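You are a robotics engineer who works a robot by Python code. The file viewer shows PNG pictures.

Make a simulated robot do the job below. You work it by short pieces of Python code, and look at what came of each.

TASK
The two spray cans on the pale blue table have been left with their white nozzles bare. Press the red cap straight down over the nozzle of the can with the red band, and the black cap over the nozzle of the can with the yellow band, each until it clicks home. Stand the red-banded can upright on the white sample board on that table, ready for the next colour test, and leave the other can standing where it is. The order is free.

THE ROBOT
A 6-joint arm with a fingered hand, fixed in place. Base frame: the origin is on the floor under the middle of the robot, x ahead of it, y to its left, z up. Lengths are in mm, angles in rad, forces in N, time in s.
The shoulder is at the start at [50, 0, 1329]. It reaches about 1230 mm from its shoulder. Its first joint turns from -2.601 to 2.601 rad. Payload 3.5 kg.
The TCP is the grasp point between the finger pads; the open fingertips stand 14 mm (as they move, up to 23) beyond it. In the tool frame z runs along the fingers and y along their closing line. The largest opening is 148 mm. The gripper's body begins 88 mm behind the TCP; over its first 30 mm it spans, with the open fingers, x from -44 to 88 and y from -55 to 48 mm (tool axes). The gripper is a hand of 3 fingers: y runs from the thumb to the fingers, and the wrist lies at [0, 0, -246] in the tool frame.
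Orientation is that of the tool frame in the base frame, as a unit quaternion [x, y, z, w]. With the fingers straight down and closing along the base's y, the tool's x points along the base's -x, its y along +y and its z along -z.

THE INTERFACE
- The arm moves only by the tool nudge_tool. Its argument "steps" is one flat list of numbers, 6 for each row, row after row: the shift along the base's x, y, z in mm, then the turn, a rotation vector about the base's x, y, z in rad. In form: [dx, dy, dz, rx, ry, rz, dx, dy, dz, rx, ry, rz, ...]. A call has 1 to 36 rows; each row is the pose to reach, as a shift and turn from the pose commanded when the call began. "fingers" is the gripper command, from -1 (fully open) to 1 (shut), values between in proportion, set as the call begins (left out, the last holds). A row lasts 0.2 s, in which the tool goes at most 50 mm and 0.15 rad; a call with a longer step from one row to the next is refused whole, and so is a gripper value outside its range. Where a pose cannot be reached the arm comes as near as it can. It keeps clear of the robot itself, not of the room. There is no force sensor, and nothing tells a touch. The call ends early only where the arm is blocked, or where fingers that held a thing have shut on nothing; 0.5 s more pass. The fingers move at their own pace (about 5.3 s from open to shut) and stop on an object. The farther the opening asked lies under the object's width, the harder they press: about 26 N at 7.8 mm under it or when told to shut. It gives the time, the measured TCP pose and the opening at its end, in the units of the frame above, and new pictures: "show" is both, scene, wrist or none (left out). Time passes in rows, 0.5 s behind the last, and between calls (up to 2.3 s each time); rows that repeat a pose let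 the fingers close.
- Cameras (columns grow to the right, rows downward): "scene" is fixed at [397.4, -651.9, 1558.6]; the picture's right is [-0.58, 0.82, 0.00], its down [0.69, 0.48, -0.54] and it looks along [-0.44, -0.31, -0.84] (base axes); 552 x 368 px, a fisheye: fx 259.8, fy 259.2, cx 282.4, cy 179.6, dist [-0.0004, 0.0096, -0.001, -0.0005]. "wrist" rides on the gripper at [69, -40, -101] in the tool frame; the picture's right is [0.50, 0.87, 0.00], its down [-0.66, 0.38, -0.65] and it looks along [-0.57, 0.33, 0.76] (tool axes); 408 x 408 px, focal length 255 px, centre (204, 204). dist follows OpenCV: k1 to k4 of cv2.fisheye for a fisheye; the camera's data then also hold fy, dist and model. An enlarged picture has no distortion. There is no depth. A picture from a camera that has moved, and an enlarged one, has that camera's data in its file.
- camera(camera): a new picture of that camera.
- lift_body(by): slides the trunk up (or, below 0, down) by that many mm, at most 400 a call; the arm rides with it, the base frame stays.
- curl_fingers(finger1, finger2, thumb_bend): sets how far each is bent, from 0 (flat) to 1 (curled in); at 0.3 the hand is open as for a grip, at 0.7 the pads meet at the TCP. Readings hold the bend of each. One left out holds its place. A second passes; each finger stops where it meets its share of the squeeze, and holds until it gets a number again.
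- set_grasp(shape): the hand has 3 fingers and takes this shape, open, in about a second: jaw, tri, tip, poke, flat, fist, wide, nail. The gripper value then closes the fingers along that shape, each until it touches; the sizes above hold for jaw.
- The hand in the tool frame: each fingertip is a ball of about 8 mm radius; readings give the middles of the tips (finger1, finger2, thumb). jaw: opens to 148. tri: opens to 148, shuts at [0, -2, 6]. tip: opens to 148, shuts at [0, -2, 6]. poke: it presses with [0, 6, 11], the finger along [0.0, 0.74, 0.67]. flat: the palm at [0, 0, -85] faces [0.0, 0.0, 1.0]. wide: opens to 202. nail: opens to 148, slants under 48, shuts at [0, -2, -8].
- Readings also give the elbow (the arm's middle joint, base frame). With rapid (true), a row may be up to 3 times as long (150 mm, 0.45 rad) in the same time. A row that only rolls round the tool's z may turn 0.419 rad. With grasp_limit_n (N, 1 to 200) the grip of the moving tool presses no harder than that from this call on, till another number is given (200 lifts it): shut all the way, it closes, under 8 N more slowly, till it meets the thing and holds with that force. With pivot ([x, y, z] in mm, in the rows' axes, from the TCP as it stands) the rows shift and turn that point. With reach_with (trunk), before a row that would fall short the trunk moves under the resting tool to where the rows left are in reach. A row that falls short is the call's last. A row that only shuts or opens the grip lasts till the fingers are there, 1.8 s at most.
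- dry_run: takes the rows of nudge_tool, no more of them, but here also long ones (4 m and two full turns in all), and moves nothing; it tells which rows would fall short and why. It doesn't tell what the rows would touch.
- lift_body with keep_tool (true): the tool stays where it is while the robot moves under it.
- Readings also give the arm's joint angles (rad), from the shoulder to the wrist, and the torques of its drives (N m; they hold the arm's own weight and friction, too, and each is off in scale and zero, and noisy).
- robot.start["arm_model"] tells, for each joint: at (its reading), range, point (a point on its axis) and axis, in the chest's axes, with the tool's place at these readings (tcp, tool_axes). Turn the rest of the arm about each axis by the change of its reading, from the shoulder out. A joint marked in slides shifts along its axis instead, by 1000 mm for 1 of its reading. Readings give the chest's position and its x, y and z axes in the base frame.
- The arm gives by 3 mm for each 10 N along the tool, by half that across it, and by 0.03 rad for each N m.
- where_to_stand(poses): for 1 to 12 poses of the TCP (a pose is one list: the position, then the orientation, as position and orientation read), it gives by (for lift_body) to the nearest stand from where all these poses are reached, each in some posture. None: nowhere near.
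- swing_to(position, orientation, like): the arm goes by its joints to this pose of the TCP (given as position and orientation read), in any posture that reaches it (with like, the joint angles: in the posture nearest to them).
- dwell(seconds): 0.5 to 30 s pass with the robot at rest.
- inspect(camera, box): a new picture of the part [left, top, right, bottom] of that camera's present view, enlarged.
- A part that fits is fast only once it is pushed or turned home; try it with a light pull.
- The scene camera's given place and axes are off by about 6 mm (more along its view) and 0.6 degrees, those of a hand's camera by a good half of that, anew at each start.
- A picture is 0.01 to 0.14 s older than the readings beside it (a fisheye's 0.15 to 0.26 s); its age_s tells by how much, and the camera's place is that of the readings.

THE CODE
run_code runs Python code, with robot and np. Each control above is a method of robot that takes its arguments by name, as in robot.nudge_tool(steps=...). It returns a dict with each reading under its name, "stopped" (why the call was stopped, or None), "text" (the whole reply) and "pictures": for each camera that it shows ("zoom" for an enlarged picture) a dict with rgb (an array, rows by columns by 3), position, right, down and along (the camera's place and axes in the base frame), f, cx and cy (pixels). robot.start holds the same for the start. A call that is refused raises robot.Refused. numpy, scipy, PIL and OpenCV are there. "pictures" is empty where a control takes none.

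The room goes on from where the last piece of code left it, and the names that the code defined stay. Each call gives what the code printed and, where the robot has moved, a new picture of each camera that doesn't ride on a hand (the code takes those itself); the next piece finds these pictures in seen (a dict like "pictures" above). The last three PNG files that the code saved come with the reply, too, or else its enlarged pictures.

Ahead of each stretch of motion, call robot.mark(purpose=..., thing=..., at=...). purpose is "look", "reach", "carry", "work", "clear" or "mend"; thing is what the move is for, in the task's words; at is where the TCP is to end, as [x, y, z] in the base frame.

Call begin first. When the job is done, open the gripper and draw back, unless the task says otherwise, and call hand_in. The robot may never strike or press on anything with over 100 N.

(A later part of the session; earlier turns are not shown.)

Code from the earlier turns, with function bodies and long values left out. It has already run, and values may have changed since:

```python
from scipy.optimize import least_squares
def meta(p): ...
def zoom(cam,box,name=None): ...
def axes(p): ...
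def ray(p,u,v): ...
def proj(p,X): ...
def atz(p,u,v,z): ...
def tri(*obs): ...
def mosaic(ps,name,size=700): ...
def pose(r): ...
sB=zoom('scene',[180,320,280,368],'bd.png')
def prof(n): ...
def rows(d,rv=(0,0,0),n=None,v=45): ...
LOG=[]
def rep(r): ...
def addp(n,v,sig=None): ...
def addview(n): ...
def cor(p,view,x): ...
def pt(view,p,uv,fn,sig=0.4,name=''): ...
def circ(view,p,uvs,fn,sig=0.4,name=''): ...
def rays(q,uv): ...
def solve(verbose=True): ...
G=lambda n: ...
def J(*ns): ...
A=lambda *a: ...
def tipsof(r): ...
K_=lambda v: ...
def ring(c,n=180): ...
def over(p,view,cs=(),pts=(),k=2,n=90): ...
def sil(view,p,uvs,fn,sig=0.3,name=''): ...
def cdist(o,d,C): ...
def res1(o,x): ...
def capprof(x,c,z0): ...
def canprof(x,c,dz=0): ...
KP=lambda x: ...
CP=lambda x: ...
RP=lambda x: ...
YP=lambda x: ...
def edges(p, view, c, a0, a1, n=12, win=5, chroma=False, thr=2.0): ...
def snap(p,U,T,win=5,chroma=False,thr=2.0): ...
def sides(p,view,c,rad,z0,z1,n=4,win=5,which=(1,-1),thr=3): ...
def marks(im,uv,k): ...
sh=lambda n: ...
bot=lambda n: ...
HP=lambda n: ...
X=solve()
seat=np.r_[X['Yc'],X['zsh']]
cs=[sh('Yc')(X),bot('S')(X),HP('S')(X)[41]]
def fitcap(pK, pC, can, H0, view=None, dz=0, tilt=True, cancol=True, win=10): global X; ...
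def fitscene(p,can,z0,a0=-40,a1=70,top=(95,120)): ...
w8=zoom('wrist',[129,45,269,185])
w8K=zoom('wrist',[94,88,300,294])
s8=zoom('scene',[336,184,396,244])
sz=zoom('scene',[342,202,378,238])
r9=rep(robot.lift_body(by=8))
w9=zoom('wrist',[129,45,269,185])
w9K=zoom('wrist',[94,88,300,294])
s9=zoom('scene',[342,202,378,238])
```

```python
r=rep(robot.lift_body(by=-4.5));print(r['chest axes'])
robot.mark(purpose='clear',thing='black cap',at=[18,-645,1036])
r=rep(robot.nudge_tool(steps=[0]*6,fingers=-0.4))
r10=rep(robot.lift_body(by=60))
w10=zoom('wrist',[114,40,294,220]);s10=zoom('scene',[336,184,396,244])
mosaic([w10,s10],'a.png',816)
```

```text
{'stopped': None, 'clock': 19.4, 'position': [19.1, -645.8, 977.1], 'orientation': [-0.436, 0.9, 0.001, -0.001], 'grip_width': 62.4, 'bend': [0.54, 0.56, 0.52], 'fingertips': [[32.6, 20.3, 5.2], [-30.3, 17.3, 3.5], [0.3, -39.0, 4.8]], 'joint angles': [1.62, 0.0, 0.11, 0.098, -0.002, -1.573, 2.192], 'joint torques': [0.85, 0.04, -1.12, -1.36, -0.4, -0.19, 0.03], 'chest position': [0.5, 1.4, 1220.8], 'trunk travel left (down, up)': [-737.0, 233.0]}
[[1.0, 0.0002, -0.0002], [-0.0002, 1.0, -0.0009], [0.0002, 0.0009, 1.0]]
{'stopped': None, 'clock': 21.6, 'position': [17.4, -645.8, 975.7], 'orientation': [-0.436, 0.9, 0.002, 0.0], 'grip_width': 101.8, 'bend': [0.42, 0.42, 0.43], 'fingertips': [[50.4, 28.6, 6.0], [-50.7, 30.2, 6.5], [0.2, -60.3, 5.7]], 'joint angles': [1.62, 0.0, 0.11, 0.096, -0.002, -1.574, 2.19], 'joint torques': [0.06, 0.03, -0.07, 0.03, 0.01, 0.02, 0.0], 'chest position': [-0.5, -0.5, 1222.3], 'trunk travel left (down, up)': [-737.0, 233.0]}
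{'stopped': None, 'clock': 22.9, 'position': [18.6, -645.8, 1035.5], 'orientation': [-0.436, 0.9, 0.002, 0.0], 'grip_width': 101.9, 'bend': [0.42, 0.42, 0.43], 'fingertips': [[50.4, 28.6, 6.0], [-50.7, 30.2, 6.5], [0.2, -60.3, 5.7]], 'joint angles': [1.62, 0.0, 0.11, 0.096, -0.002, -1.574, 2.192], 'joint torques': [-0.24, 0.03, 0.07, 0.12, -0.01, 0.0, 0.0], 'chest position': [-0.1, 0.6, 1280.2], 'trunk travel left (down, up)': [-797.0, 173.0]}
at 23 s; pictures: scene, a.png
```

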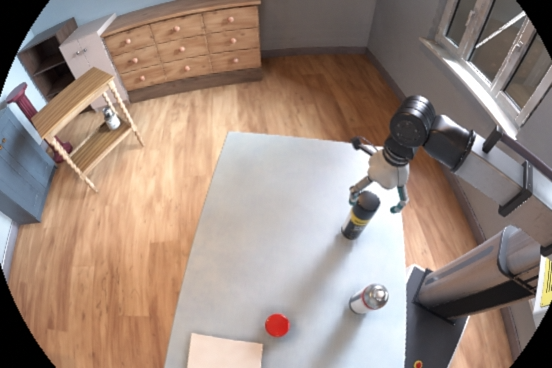

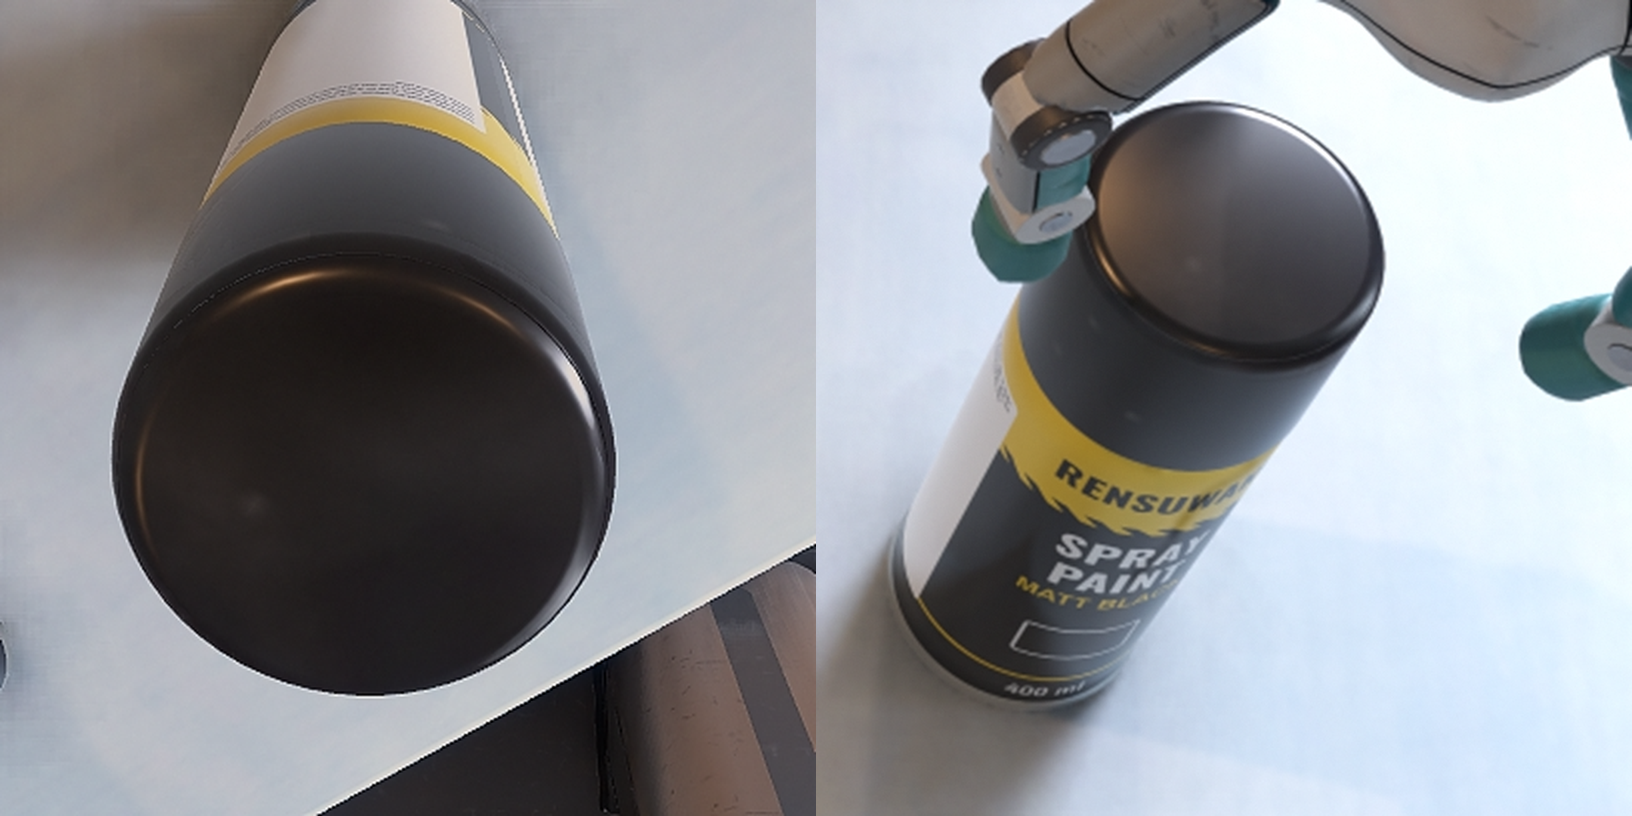

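```python
robot.mark(purpose='reach',thing='red cap',at=[389,-671,840])
r11=rep(robot.nudge_tool(steps=rows([371.5,-25.2,0]),show='wrist'))
w11=zoom('wrist',[154,20,254,120]);s11=zoom('scene',[336,184,396,244])
X['v11']=np.zeros(6)
H,_=fitcap(w11,None,X['Cc'],np.r_[X['Cc'],X['zt']],tilt=False)
assert np.linalg.norm(H[:2]-X['Cc'])<5
r12=rep(robot.lift_body(by=-195))
w12=zoom('wrist',[114,90,294,270])
fitcap(w12,None,X['Cc'],np.r_[X['Cc'],X['zt']],tilt=False)
mosaic([r11['pictures']['wrist'],robot.camera(camera='wrist')['pictures']['wrist']],'a.png',816)
```

```text
{'stopped': None, 'clock': 25.9, 'position': [389.3, -672.3, 1035.9], 'orientation': [-0.436, 0.9, 0.001, -0.001], 'grip_width': 101.9, 'bend': [0.42, 0.42, 0.43], 'fingertips': [[50.4, 28.6, 6.0], [-50.7, 30.2, 6.5], [0.2, -60.3, 5.7]], 'joint angles': [1.103, 0.0, 0.162, 0.15, -0.002, -1.576, 2.709], 'joint torques': [0.44, 0.02, -0.3, -0.24, 0.06, 0.08, -0.04], 'chest position': [-0.1, 0.1, 1281.6], 'trunk travel left (down, up)': [-797.0, 173.0]}
cap [ 390.64 -670.28  803.98] rel can [   0.11    1.11 -145.31] tilt [-0.0, 0.0] rel cam [  14.67   76.05 -328.08] view [ 0. -0.  0.] med res 0.30138982969446637 11 21
{'stopped': None, 'clock': 28.5, 'position': [388.4, -672.4, 839.2], 'orientation': [-0.436, 0.9, 0.002, 0.0], 'grip_width': 101.9, 'bend': [0.42, 0.42, 0.43], 'fingertips': [[50.4, 28.6, 6.0], [-50.7, 30.2, 6.5], [0.2, -60.3, 5.7]], 'joint angles': [1.105, 0.0, 0.162, 0.15, 0.0, -1.574, 2.707], 'joint torques': [0.13, 0.03, 0.27, 0.26, -0.01, 0.01, 0.0], 'chest position': [0.1, -0.6, 1086.8], 'trunk travel left (down, up)': [-602.0, 368.0]}
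cap [ 389.82 -670.12  804.9 ] rel can [  -0.71    1.26 -144.39] tilt [-0.0, 0.0] rel cam [  14.83   76.2  -132.26] view [-0. -0.  0.] med res 0.2441822122731333 11 21
at 28 s; pictures: scene, a.png
```

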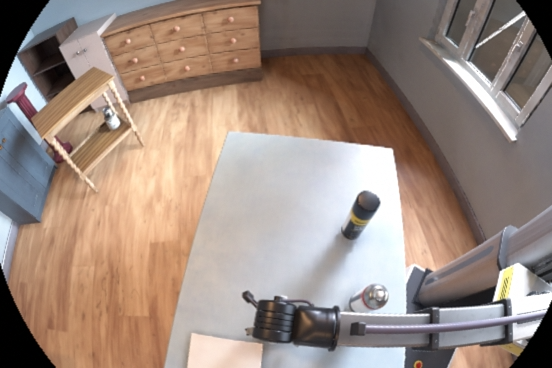

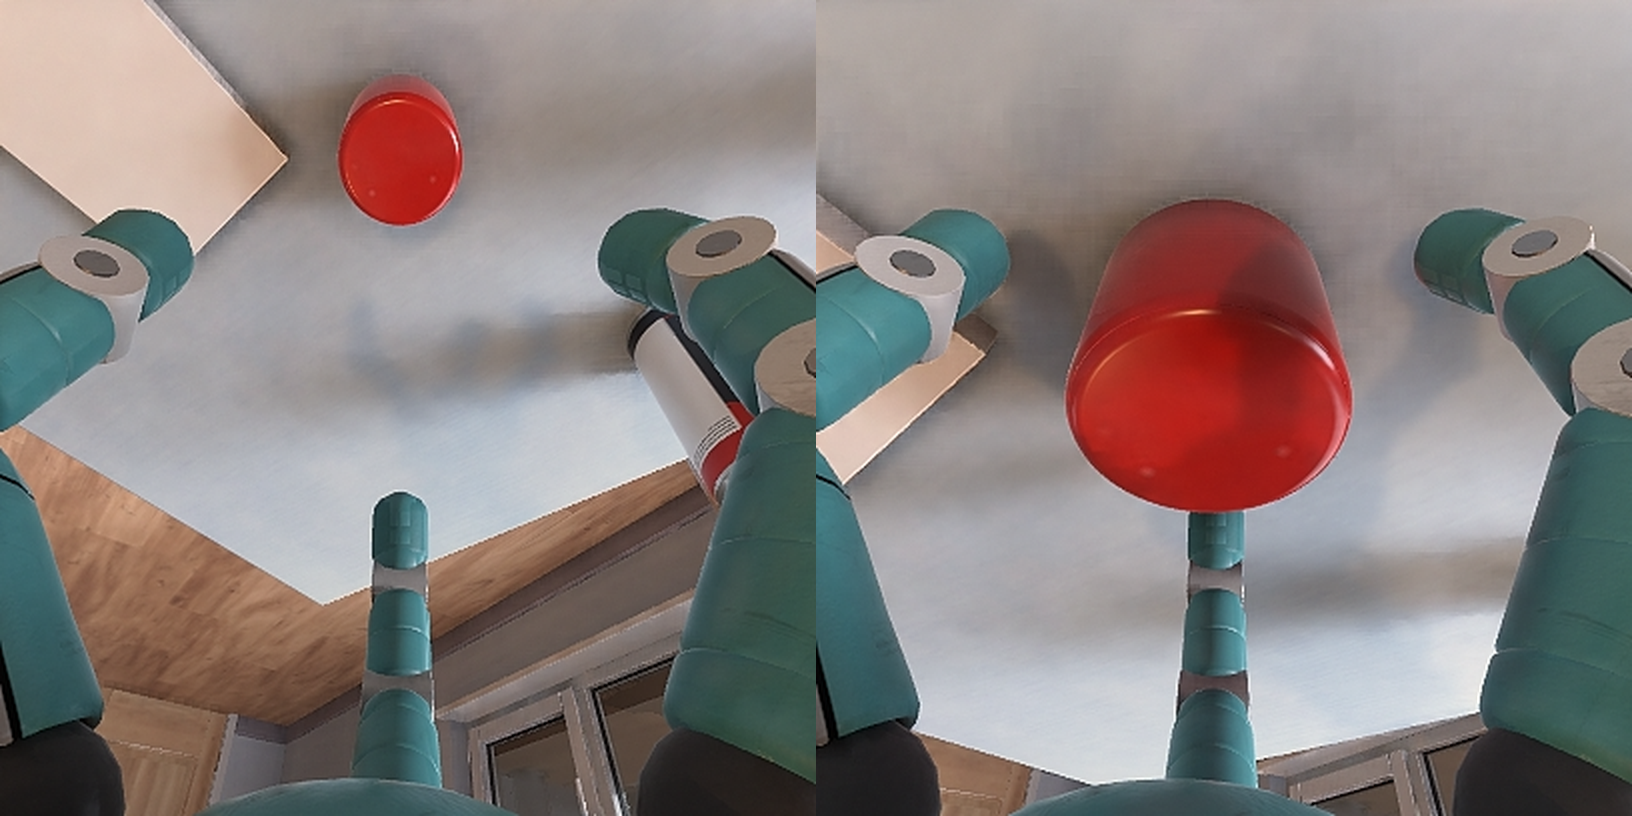

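```python
r=rep(robot.nudge_tool(steps=[0]*6,fingers=1))
assert 57<r['grip_width']<68
robot.mark(purpose='carry',thing='red cap',at=[208,-511,1035])
r13=rep(robot.lift_body(by=195))
w13=zoom('wrist',[114,90,294,270])
H,tl=fitcap(w13,None,X['Cc'],np.r_[X['Cc'],X['zt']+196])
assert np.linalg.norm(tl)<.04 and H[2]>995
r14=rep(robot.nudge_tool(steps=rows([-180.5,160.6,0],n=10),show='wrist'))
w14=zoom('wrist',[134,20,264,150]);w14K=zoom('wrist',[114,90,294,270]);s14=zoom('scene',[335,260,410,335])
fitcap(w14K,w14,X['Rc'],np.r_[X['Rc'],H[2]])
cs=[sh('Rc')(X),bot('Ht')(X),HP('Ht')(X)[41]]
mosaic([over(w14,'vt',cs),over(s14,'scene',cs,k=1.5)],'b.png',None);mosaic([r14['pictures']['wrist'],w14K],'a.png',816)
```

```text
{'stopped': None, 'clock': 30.7, 'position': [387.4, -672.5, 842.1], 'orientation': [-0.436, 0.9, 0.002, 0.0], 'grip_width': 60.8, 'bend': [0.55, 0.56, 0.53], 'fingertips': [[32.3, 18.0, 5.5], [-30.8, 17.8, 5.4], [-0.4, -38.6, 4.5]], 'joint angles': [1.105, 0.0, 0.162, 0.15, 0.0, -1.574, 2.707], 'joint torques': [0.02, 0.03, -0.1, -0.1, 0.0, 0.03, 0.0], 'chest position': [0.2, 0.2, 1086.8], 'trunk travel left (down, up)': [-602.0, 368.0]}
{'stopped': None, 'clock': 33.3, 'position': [387.3, -671.3, 1037.5], 'orientation': [-0.436, 0.9, 0.002, 0.0], 'grip_width': 60.8, 'bend': [0.54, 0.56, 0.53], 'fingertips': [[32.3, 18.0, 5.5], [-30.8, 17.8, 5.4], [-0.4, -38.6, 4.5]], 'joint angles': [1.105, 0.0, 0.162, 0.15, 0.0, -1.574, 2.707], 'joint torques': [0.21, 0.02, -0.3, -0.24, -0.01, 0.03, 0.0], 'chest position': [0.0, 0.2, 1282.0], 'trunk travel left (down, up)': [-797.0, 173.0]}
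cap [ 389.06 -672.97 1001.08] rel can [-1.47 -1.59 51.78] tilt [0.0109, -0.0055] rel cam [  14.28   74.05 -131.29] view [-0. -0. -0.] med res 0.22941525209185318 11 21
{'stopped': None, 'clock': 35.8, 'position': [206.2, -510.3, 1034.4], 'orientation': [-0.436, 0.9, 0.002, 0.0], 'grip_width': 60.8, 'bend': [0.54, 0.56, 0.52], 'fingertips': [[32.3, 18.0, 5.5], [-30.1, 18.0, 4.9], [-0.4, -38.6, 4.5]], 'joint angles': [1.272, 0.0, 0.052, 0.042, -0.002, -1.574, 2.538], 'joint torques': [-0.45, 0.04, 0.18, 0.27, -0.03, -0.03, 0.04], 'chest position': [0.4, -0.6, 1282.1], 'trunk travel left (down, up)': [-797.0, 173.0]}
cap [ 208.66 -511.63 1001.65] rel can [-0.82 -0.49 52.36] tilt [0.0072, -0.0098] rel cam [  14.31   73.56 -131.37] view [ 0.27 -0.86 -0.7 ] med res 0.30837678618265446 11 21
at 36 s; pictures: scene, b.png, a.png
```

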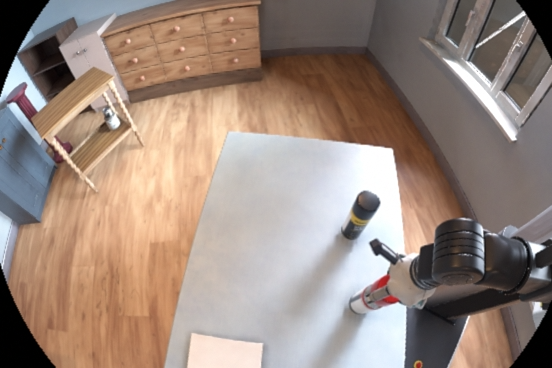

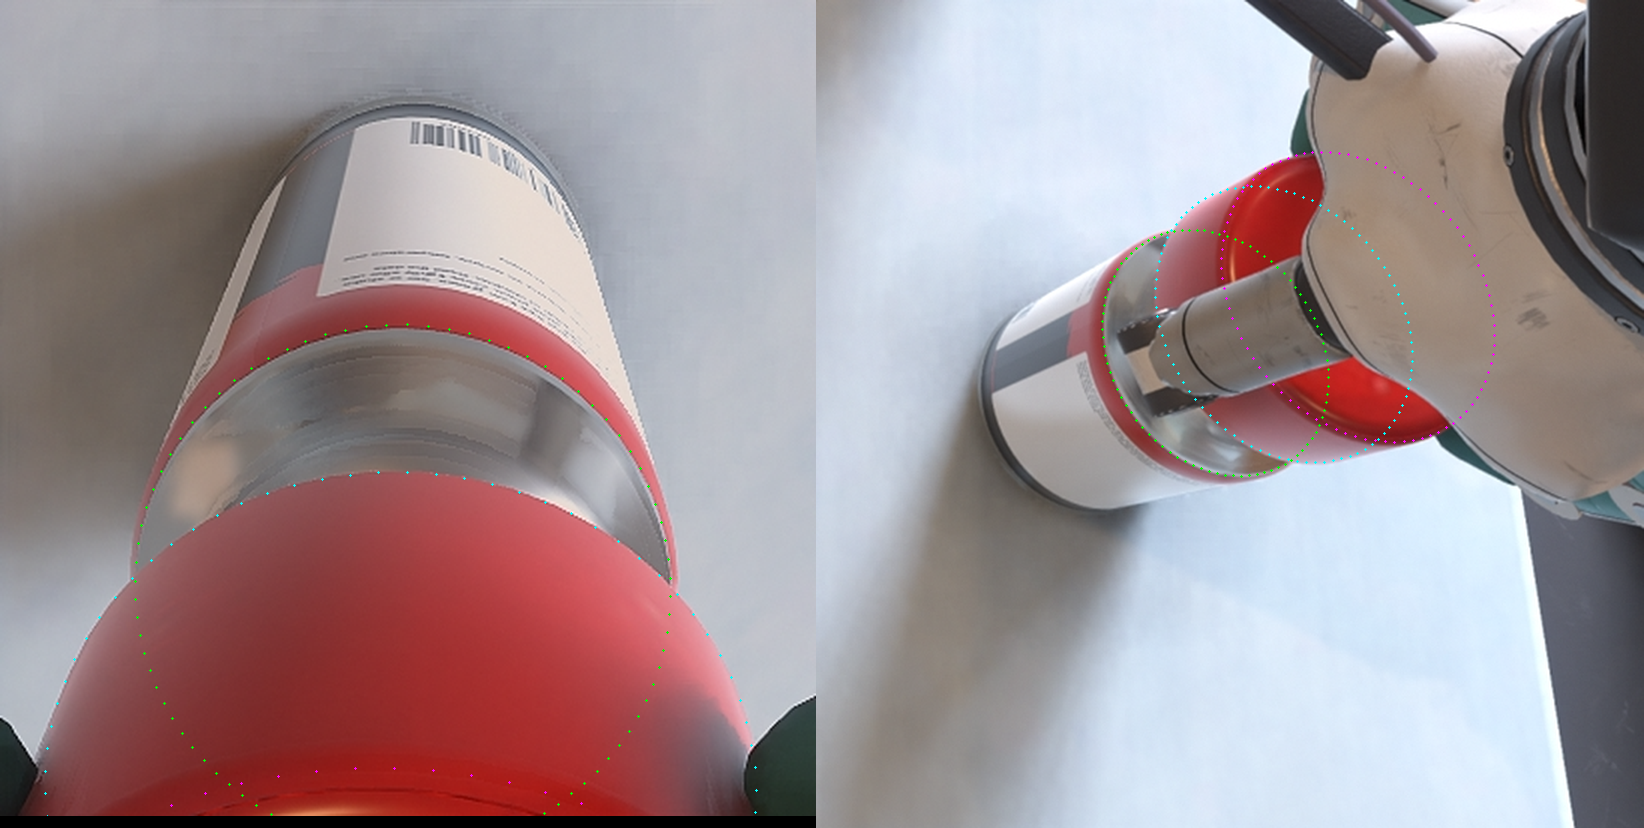

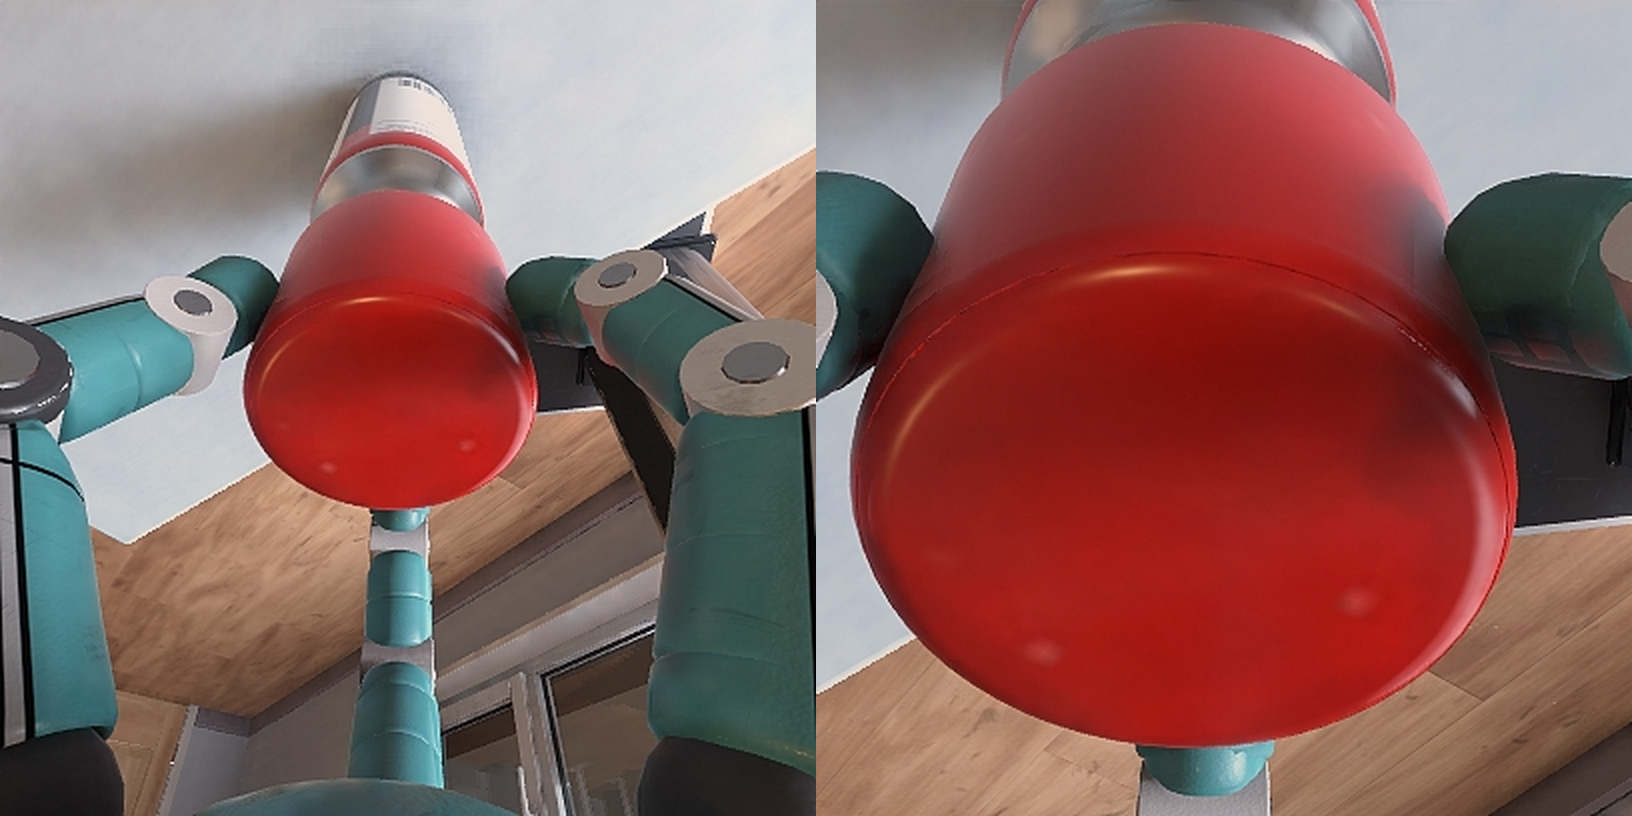

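```python
robot.mark(purpose='carry',thing='red cap',at=[208,-511,998])
r15=rep(robot.lift_body(by=-38))
w15=zoom('wrist',[129,45,269,185]);w15K=zoom('wrist',[114,90,294,270])
H,tl=fitcap(w15K,w15,X['Rc'],np.r_[X['Rc'],963.6])
e0=edges(w15,'vt',sh('Rc')(X),-45,45,11,4,True);e1=sides(w15,'vt',X['Rc'],32.3,870,935,6,5)
def f(v):
    x=dict(X);x['Rc']=v
    return np.r_[res1(('c','vt',meta(w15),e0,sh('Rc'),0,''),x),res1(('s','vt',meta(w15),e1,RP,0,''),x)]
so=least_squares(f,X['Rc'],loss='cauchy',f_scale=.2);print('can-cap',so.x-H[:2],so.fun)
cs=[sh('Rc')(X),bot('Ht')(X)]
mosaic([marks(over(w15,'vt',cs),np.r_[e0,e1],2),w15],'b.png',816)
```

```text
{'stopped': None, 'clock': 36.9, 'position': [207.8, -510.0, 997.0], 'orientation': [-0.436, 0.9, 0.002, 0.0], 'grip_width': 60.9, 'bend': [0.54, 0.56, 0.52], 'fingertips': [[32.3, 18.0, 5.5], [-30.1, 18.0, 4.9], [-0.4, -38.6, 4.5]], 'joint angles': [1.272, 0.0, 0.054, 0.042, -0.002, -1.574, 2.538], 'joint torques': [0.03, 0.03, 0.07, -0.21, 0.0, 0.03, 0.0], 'chest position': [0.0, -0.9, 1243.3], 'trunk travel left (down, up)': [-759.0, 211.0]}
cap [ 208.81 -511.98  962.69] rel can [-0.67 -0.84 13.4 ] tilt [-0.0022, -0.0031] rel cam [  14.47   73.65 -131.08] view [ 0.01 -0.15 -0.15] med res 0.2996968345769513 9 21
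can-cap [0.64 0.8 ] [ 0.11  0.02 -0.01  0.01 -0.01 -0.01 -0.   -0.02  0.01 -0.01  0.    0.04  0.02  0.02  0.02  0.02 -0.25 -0.02  0.03  0.04  0.04 -0.56 -0.16]
at 37 s; pictures: scene, b.png
```

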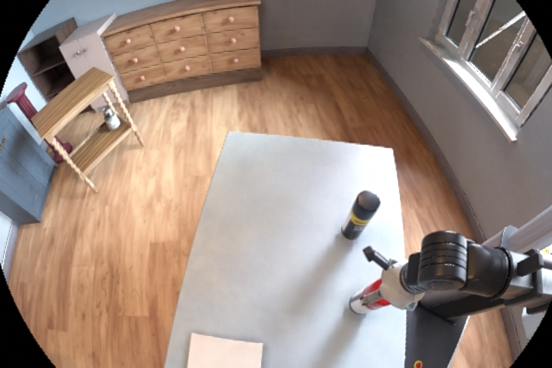

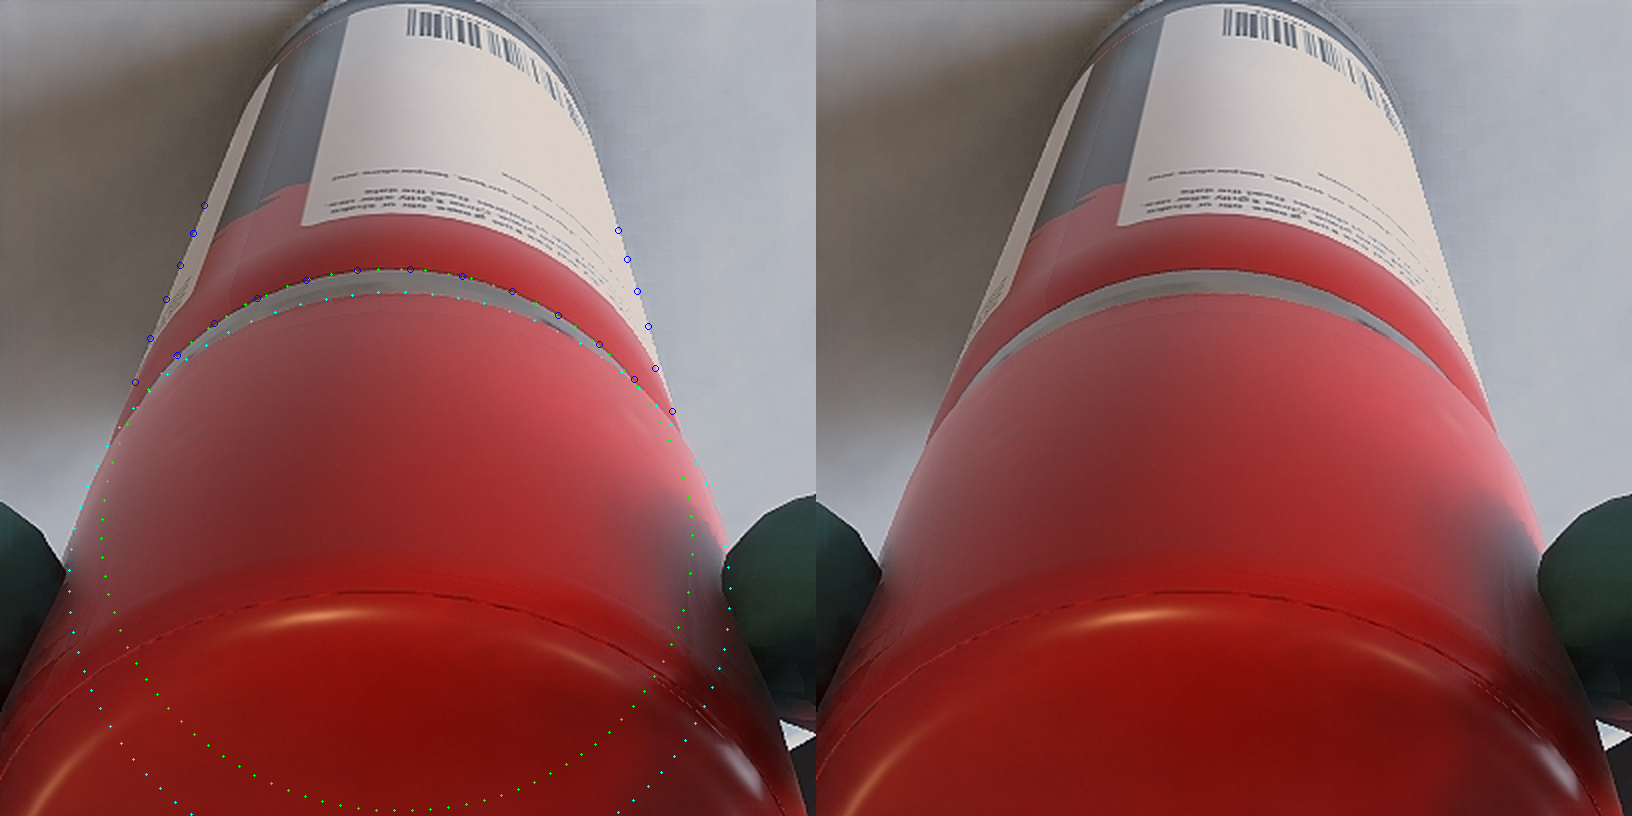

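```python
robot.mark(purpose='work',thing='red cap',at=[208,-511,979])
r16=rep(robot.lift_body(by=-19));print(r16['chest axes'])
w16=zoom('wrist',[129,45,269,185]);w16K=zoom('wrist',[94,82,300,288]);s16=zoom('scene',[338,268,398,328])
fitcap(w16K,w16,X['Rc'],np.r_[X['Rc'],951.7])
X['S']=np.r_[X['Rc'],951.7];cs=[bot('S')(X),HP('S')(X)[41]]
mosaic([over(w16,'vt',cs,n=40),over(s16,'scene',cs,k=1.5,n=40)],'b.png',None);mosaic([w16K],'a.png',816)
```

```text
{'stopped': None, 'clock': 37.8, 'position': [207.1, -509.0, 980.8], 'orientation': [-0.436, 0.9, -0.002, 0.0], 'grip_width': 63.7, 'bend': [0.55, 0.57, 0.51], 'fingertips': [[32.4, 17.7, 4.0], [-30.2, 15.3, 4.1], [-0.1, -39.9, 4.0]], 'joint angles': [1.272, 0.0, 0.052, 0.04, 0.002, -1.569, 2.536], 'joint torques': [0.95, 0.04, 1.42, 1.48, -0.18, 0.27, -0.01], 'chest position': [-0.7, 1.9, 1224.8], 'trunk travel left (down, up)': [-740.0, 230.0]}
[[1.0, 0.0002, 0.0007], [-0.0002, 1.0, -0.0019], [-0.0007, 0.0019, 1.0]]
cap [ 209.34 -511.31  952.56] rel can [-0.14 -0.18  3.27] tilt [-0.0077, 0.0001] rel cam [  15.53   71.54 -124.57] view [-1.32 -0.47 -0.4 ] med res 0.23981667822004282 11 21
at 38 s; pictures: scene, b.png, a.png
```

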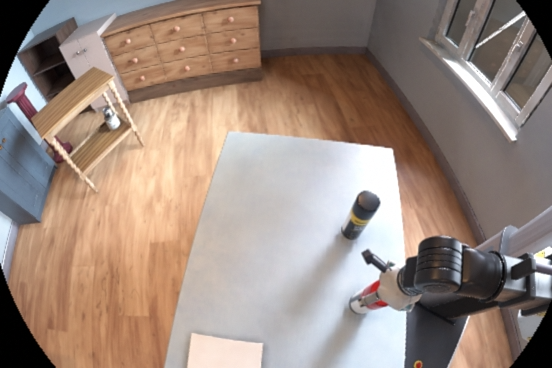

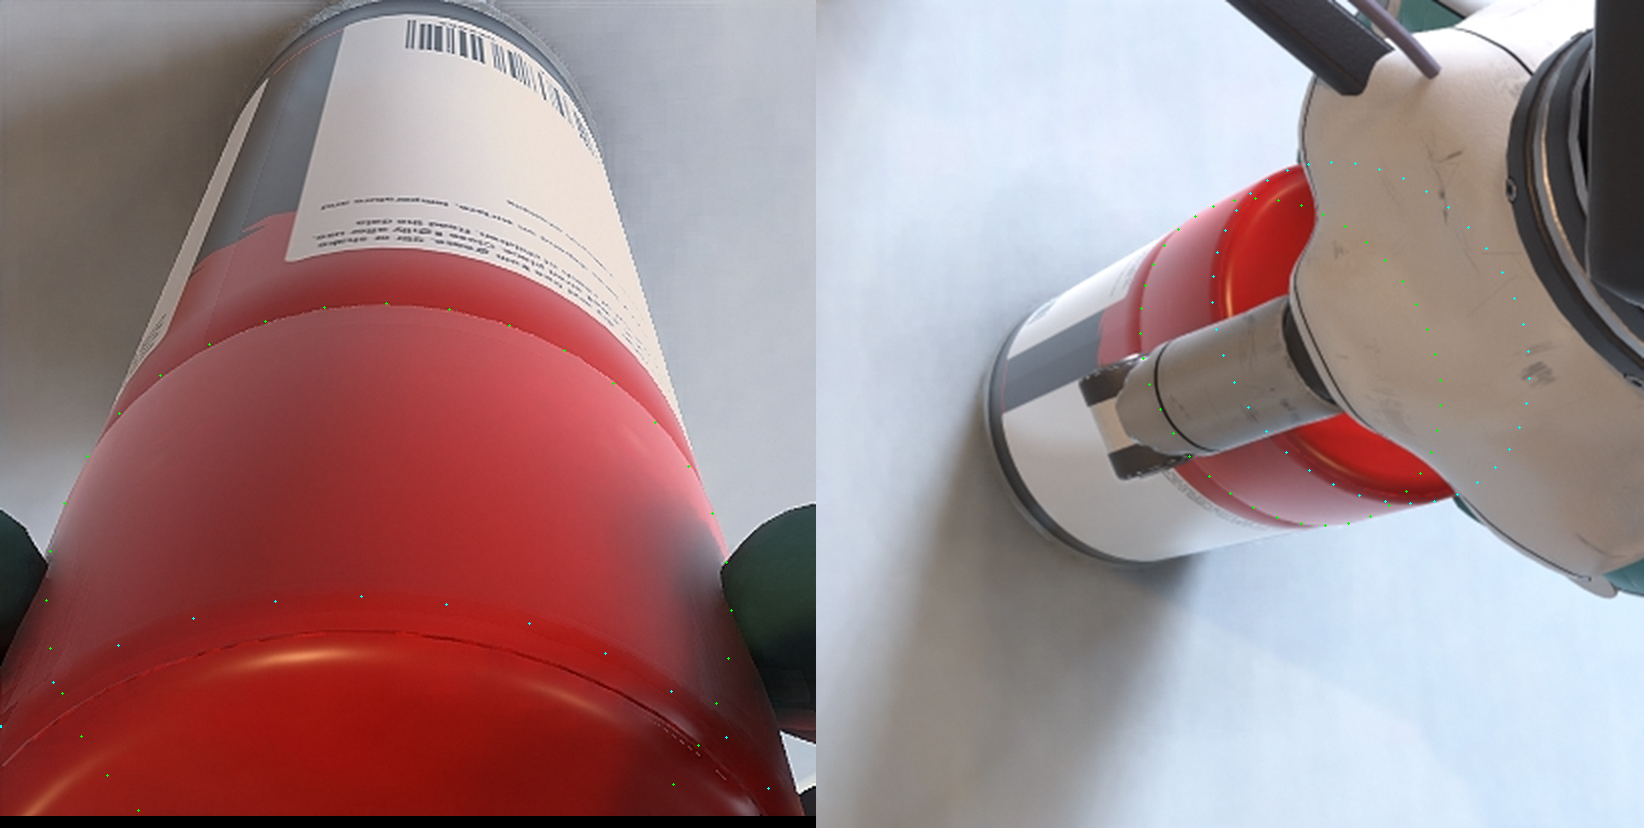

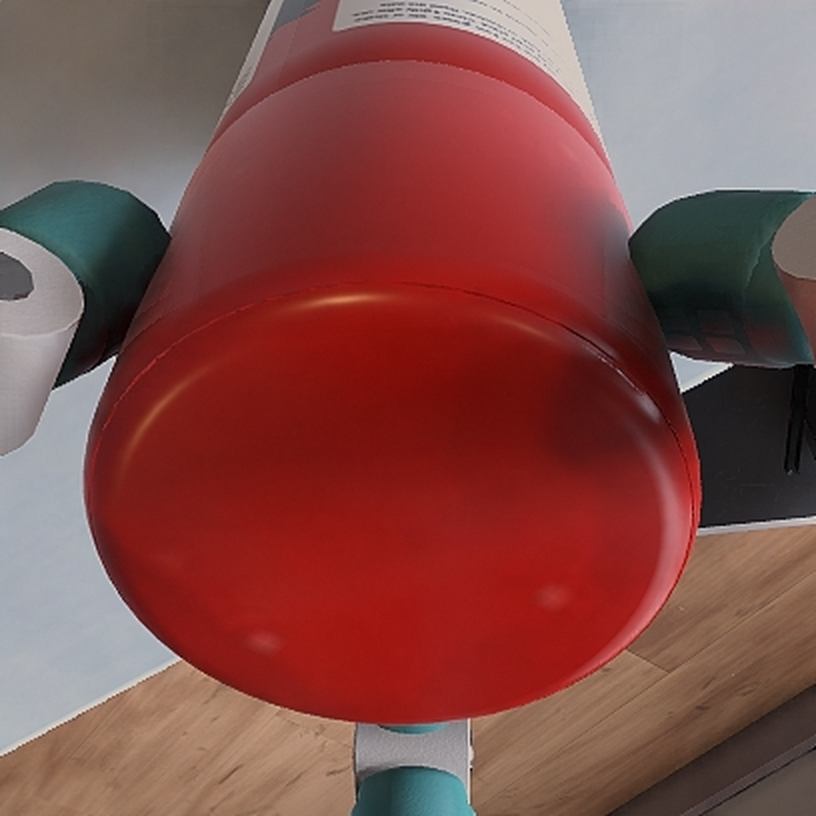

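```python
robot.mark(purpose='work',thing='red cap',at=[208,-511,988])
r17=rep(robot.lift_body(by=9));print(r17['chest axes'])
w17=zoom('wrist',[129,40,269,180]);w17K=zoom('wrist',[94,82,300,288]);s17=zoom('scene',[338,268,398,328])
fitcap(w17K,None,X['Rc'],np.r_[X['Rc'],956])
mosaic([w16,w17],'b.png',816);mosaic([s16,s17],'a.png',828)
qB=cor(sB,'scene',X);BC=np.array([atz(qB,u,v,X['zb'][0]) for u,v in[(109,199),(467,231),(438,534),(37,494)]]);print(BC,BC.mean(0))
d=BC.mean(0)[:2]-X['Rc'];print(d,robot.dry_run(steps=rows([*d,0],n=22))['text'])
```

```text
{'stopped': None, 'clock': 38.7, 'position': [206.8, -512.0, 986.7], 'orientation': [-0.435, 0.9, 0.0, 0.0], 'grip_width': 62.9, 'bend': [0.55, 0.56, 0.52], 'fingertips': [[32.5, 19.5, 4.9], [-29.9, 16.8, 5.4], [-0.1, -39.3, 4.4]], 'joint angles': [1.272, 0.0, 0.052, 0.042, 0.0, -1.571, 2.538], 'joint torques': [-0.32, 0.03, -0.35, -0.15, 0.0, 0.0, 0.03], 'chest position': [-0.0, 0.1, 1233.5], 'trunk travel left (down, up)': [-749.0, 221.0]}
[[1.0, -0.0002, -0.0002], [0.0002, 1.0, 0.0005], [0.0002, -0.0005, 1.0]]
cap [ 209.42 -513.25  957.62] rel can [-0.06 -2.11  8.33] tilt [-0.0038, 0.0099] rel cam [  15.12   72.19 -126.92] view [-0.  0. -0.] med res 0.2079746226218669 11 21
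[[ 559.58 -844.77  816.67]
 [ 456.31 -673.99  816.67]
 [ 558.44 -611.99  816.67]
 [ 661.74 -782.74  816.67]] [ 559.02 -728.37  816.67]
[ 349.54 -217.24] every row is in reach
fingertips at the last pose, as now bent (base frame): [[521.0, -741.0, 983.0], [562.0, -693.0, 983.0], [588.0, -752.0, 983.0]]
at 39 s; pictures: scene, b.png, a.png
```

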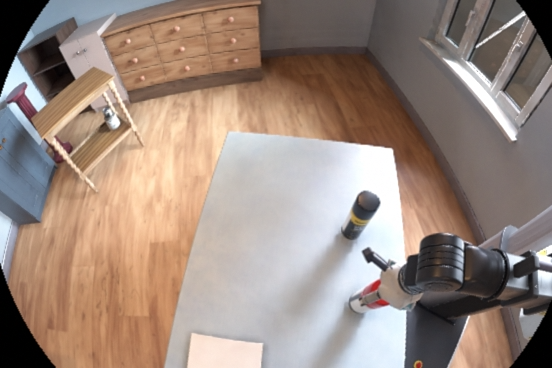

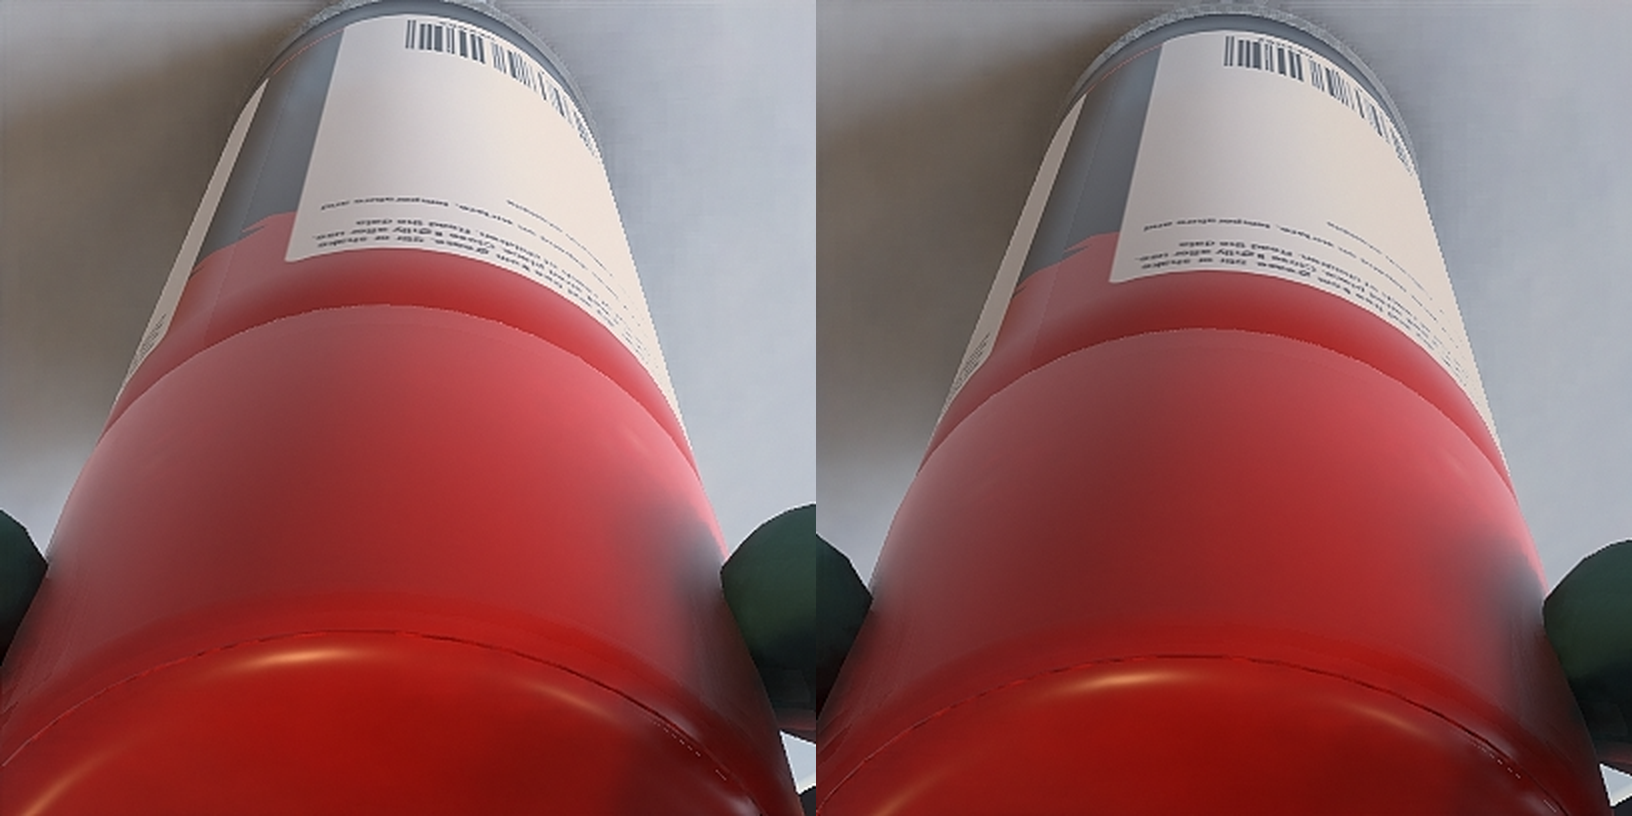

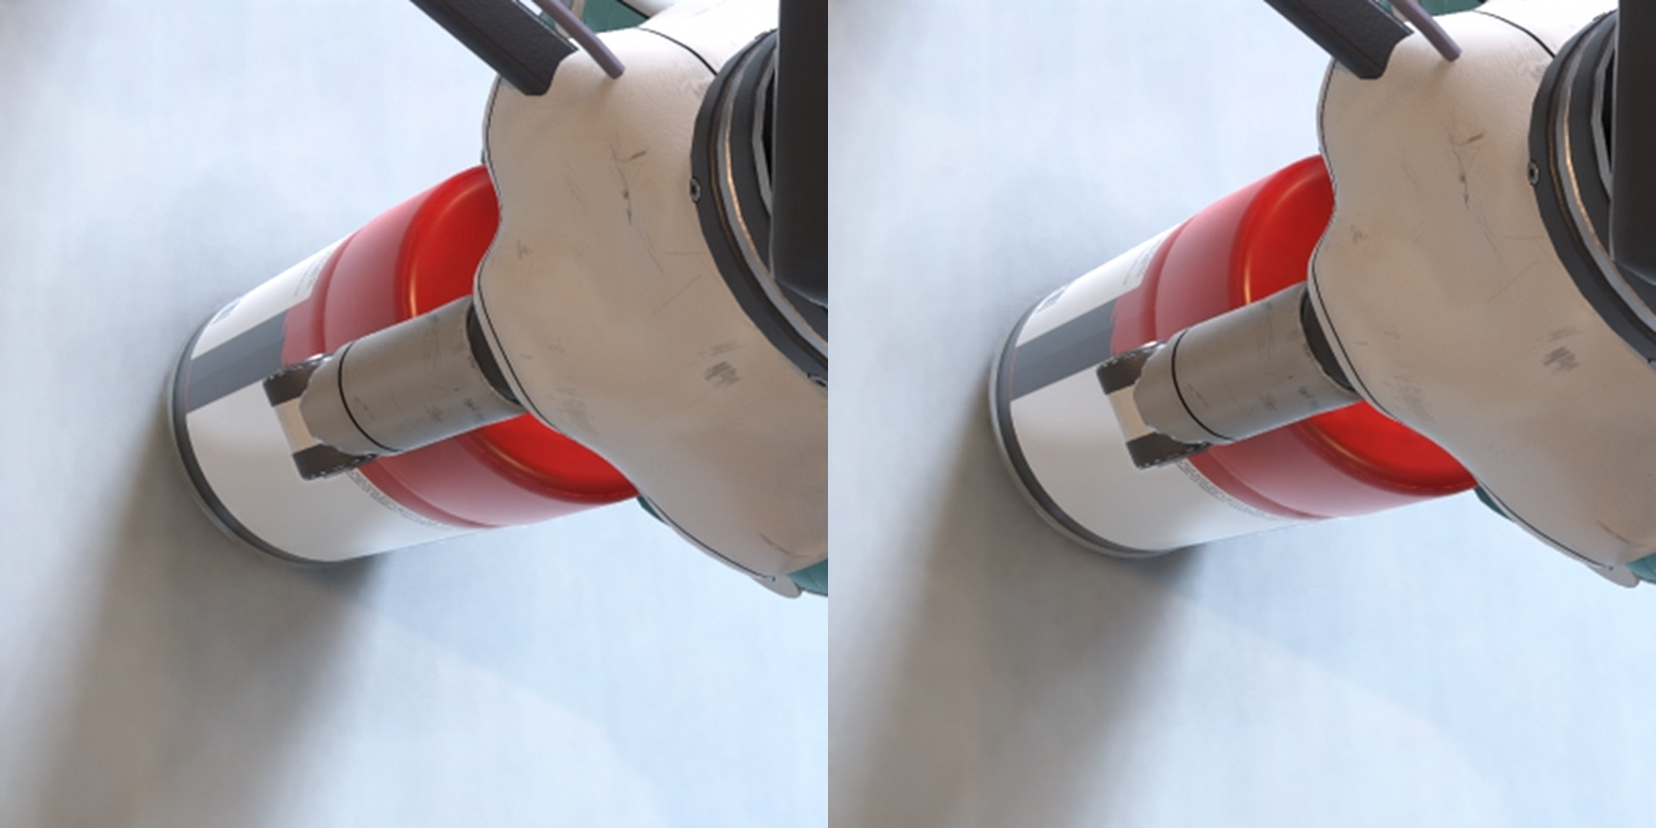

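```python
robot.mark(purpose='carry',thing='red-banded can',at=[557,-728,995])
r=rep(robot.lift_body(by=25));print(r['chest axes'])
assert r['chest axes'][1][2]>=0.0003
r18=rep(robot.nudge_tool(steps=rows([349.5,-215.5,0],n=20),show='wrist'));print(r18['chest axes'])
w18=zoom('wrist',[129,40,269,180]);w18K=zoom('wrist',[94,82,300,288]);s18=zoom('scene',[180,320,280,368])
fitcap(w18K,None,BC.mean(0),np.r_[BC.mean(0)[:2],982])
mosaic([r18['pictures']['wrist'],w18],'b.png',816);mosaic([s18],'a.png',828)
```

```text
{'stopped': None, 'clock': 39.5, 'position': [206.9, -512.3, 1014.2], 'orientation': [-0.435, 0.9, 0.0, 0.0], 'grip_width': 62.9, 'bend': [0.55, 0.56, 0.52], 'fingertips': [[32.5, 19.5, 4.9], [-29.9, 16.8, 5.4], [-0.1, -39.3, 4.4]], 'joint angles': [1.272, 0.0, 0.052, 0.042, 0.0, -1.571, 2.538], 'joint torques': [0.35, 0.03, -0.16, -0.24, 0.0, 0.04, -0.01], 'chest position': [0.2, 0.4, 1260.7], 'trunk travel left (down, up)': [-774.0, 196.0]}
[[1.0, 0.0, 0.0], [0.0, 1.0, 0.0002], [0.0, -0.0002, 1.0]]
Traceback (most recent call last):
  File "code31", line 4, in <module>
    assert r['chest axes'][1][2]>=0.0003
           ^^^^^^^^^^^^^^^^^^^^^^^^^^^^^
AssertionError
at 40 s; pictures: scene
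```

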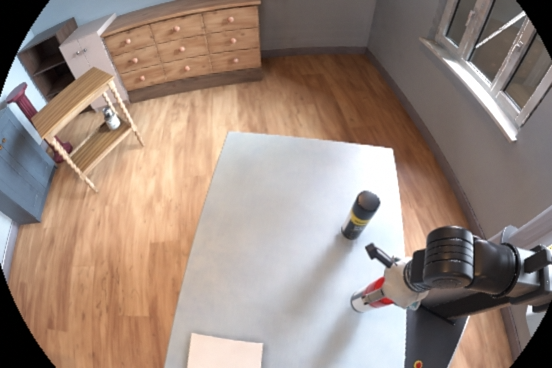

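```python
w18=zoom('wrist',[129,40,269,180]);w18K=zoom('wrist',[94,82,300,288]);s18=zoom('scene',[338,268,398,328])
fitcap(w18K,None,X['Rc'],np.r_[X['Rc']-[0,2],982])
mosaic([w17,w18],'b.png',816);mosaic([s17,s18],'a.png',828)
```

```text
cap [ 207.83 -512.83  983.82] rel can [-1.65 -1.69 34.52] tilt [-0.0046, 0.0145] rel cam [  15.14   72.11 -126.92] view [-0.  0.  0.] med res 0.18788297717070085 11 21
at 40 s; pictures: b.png, a.png
```

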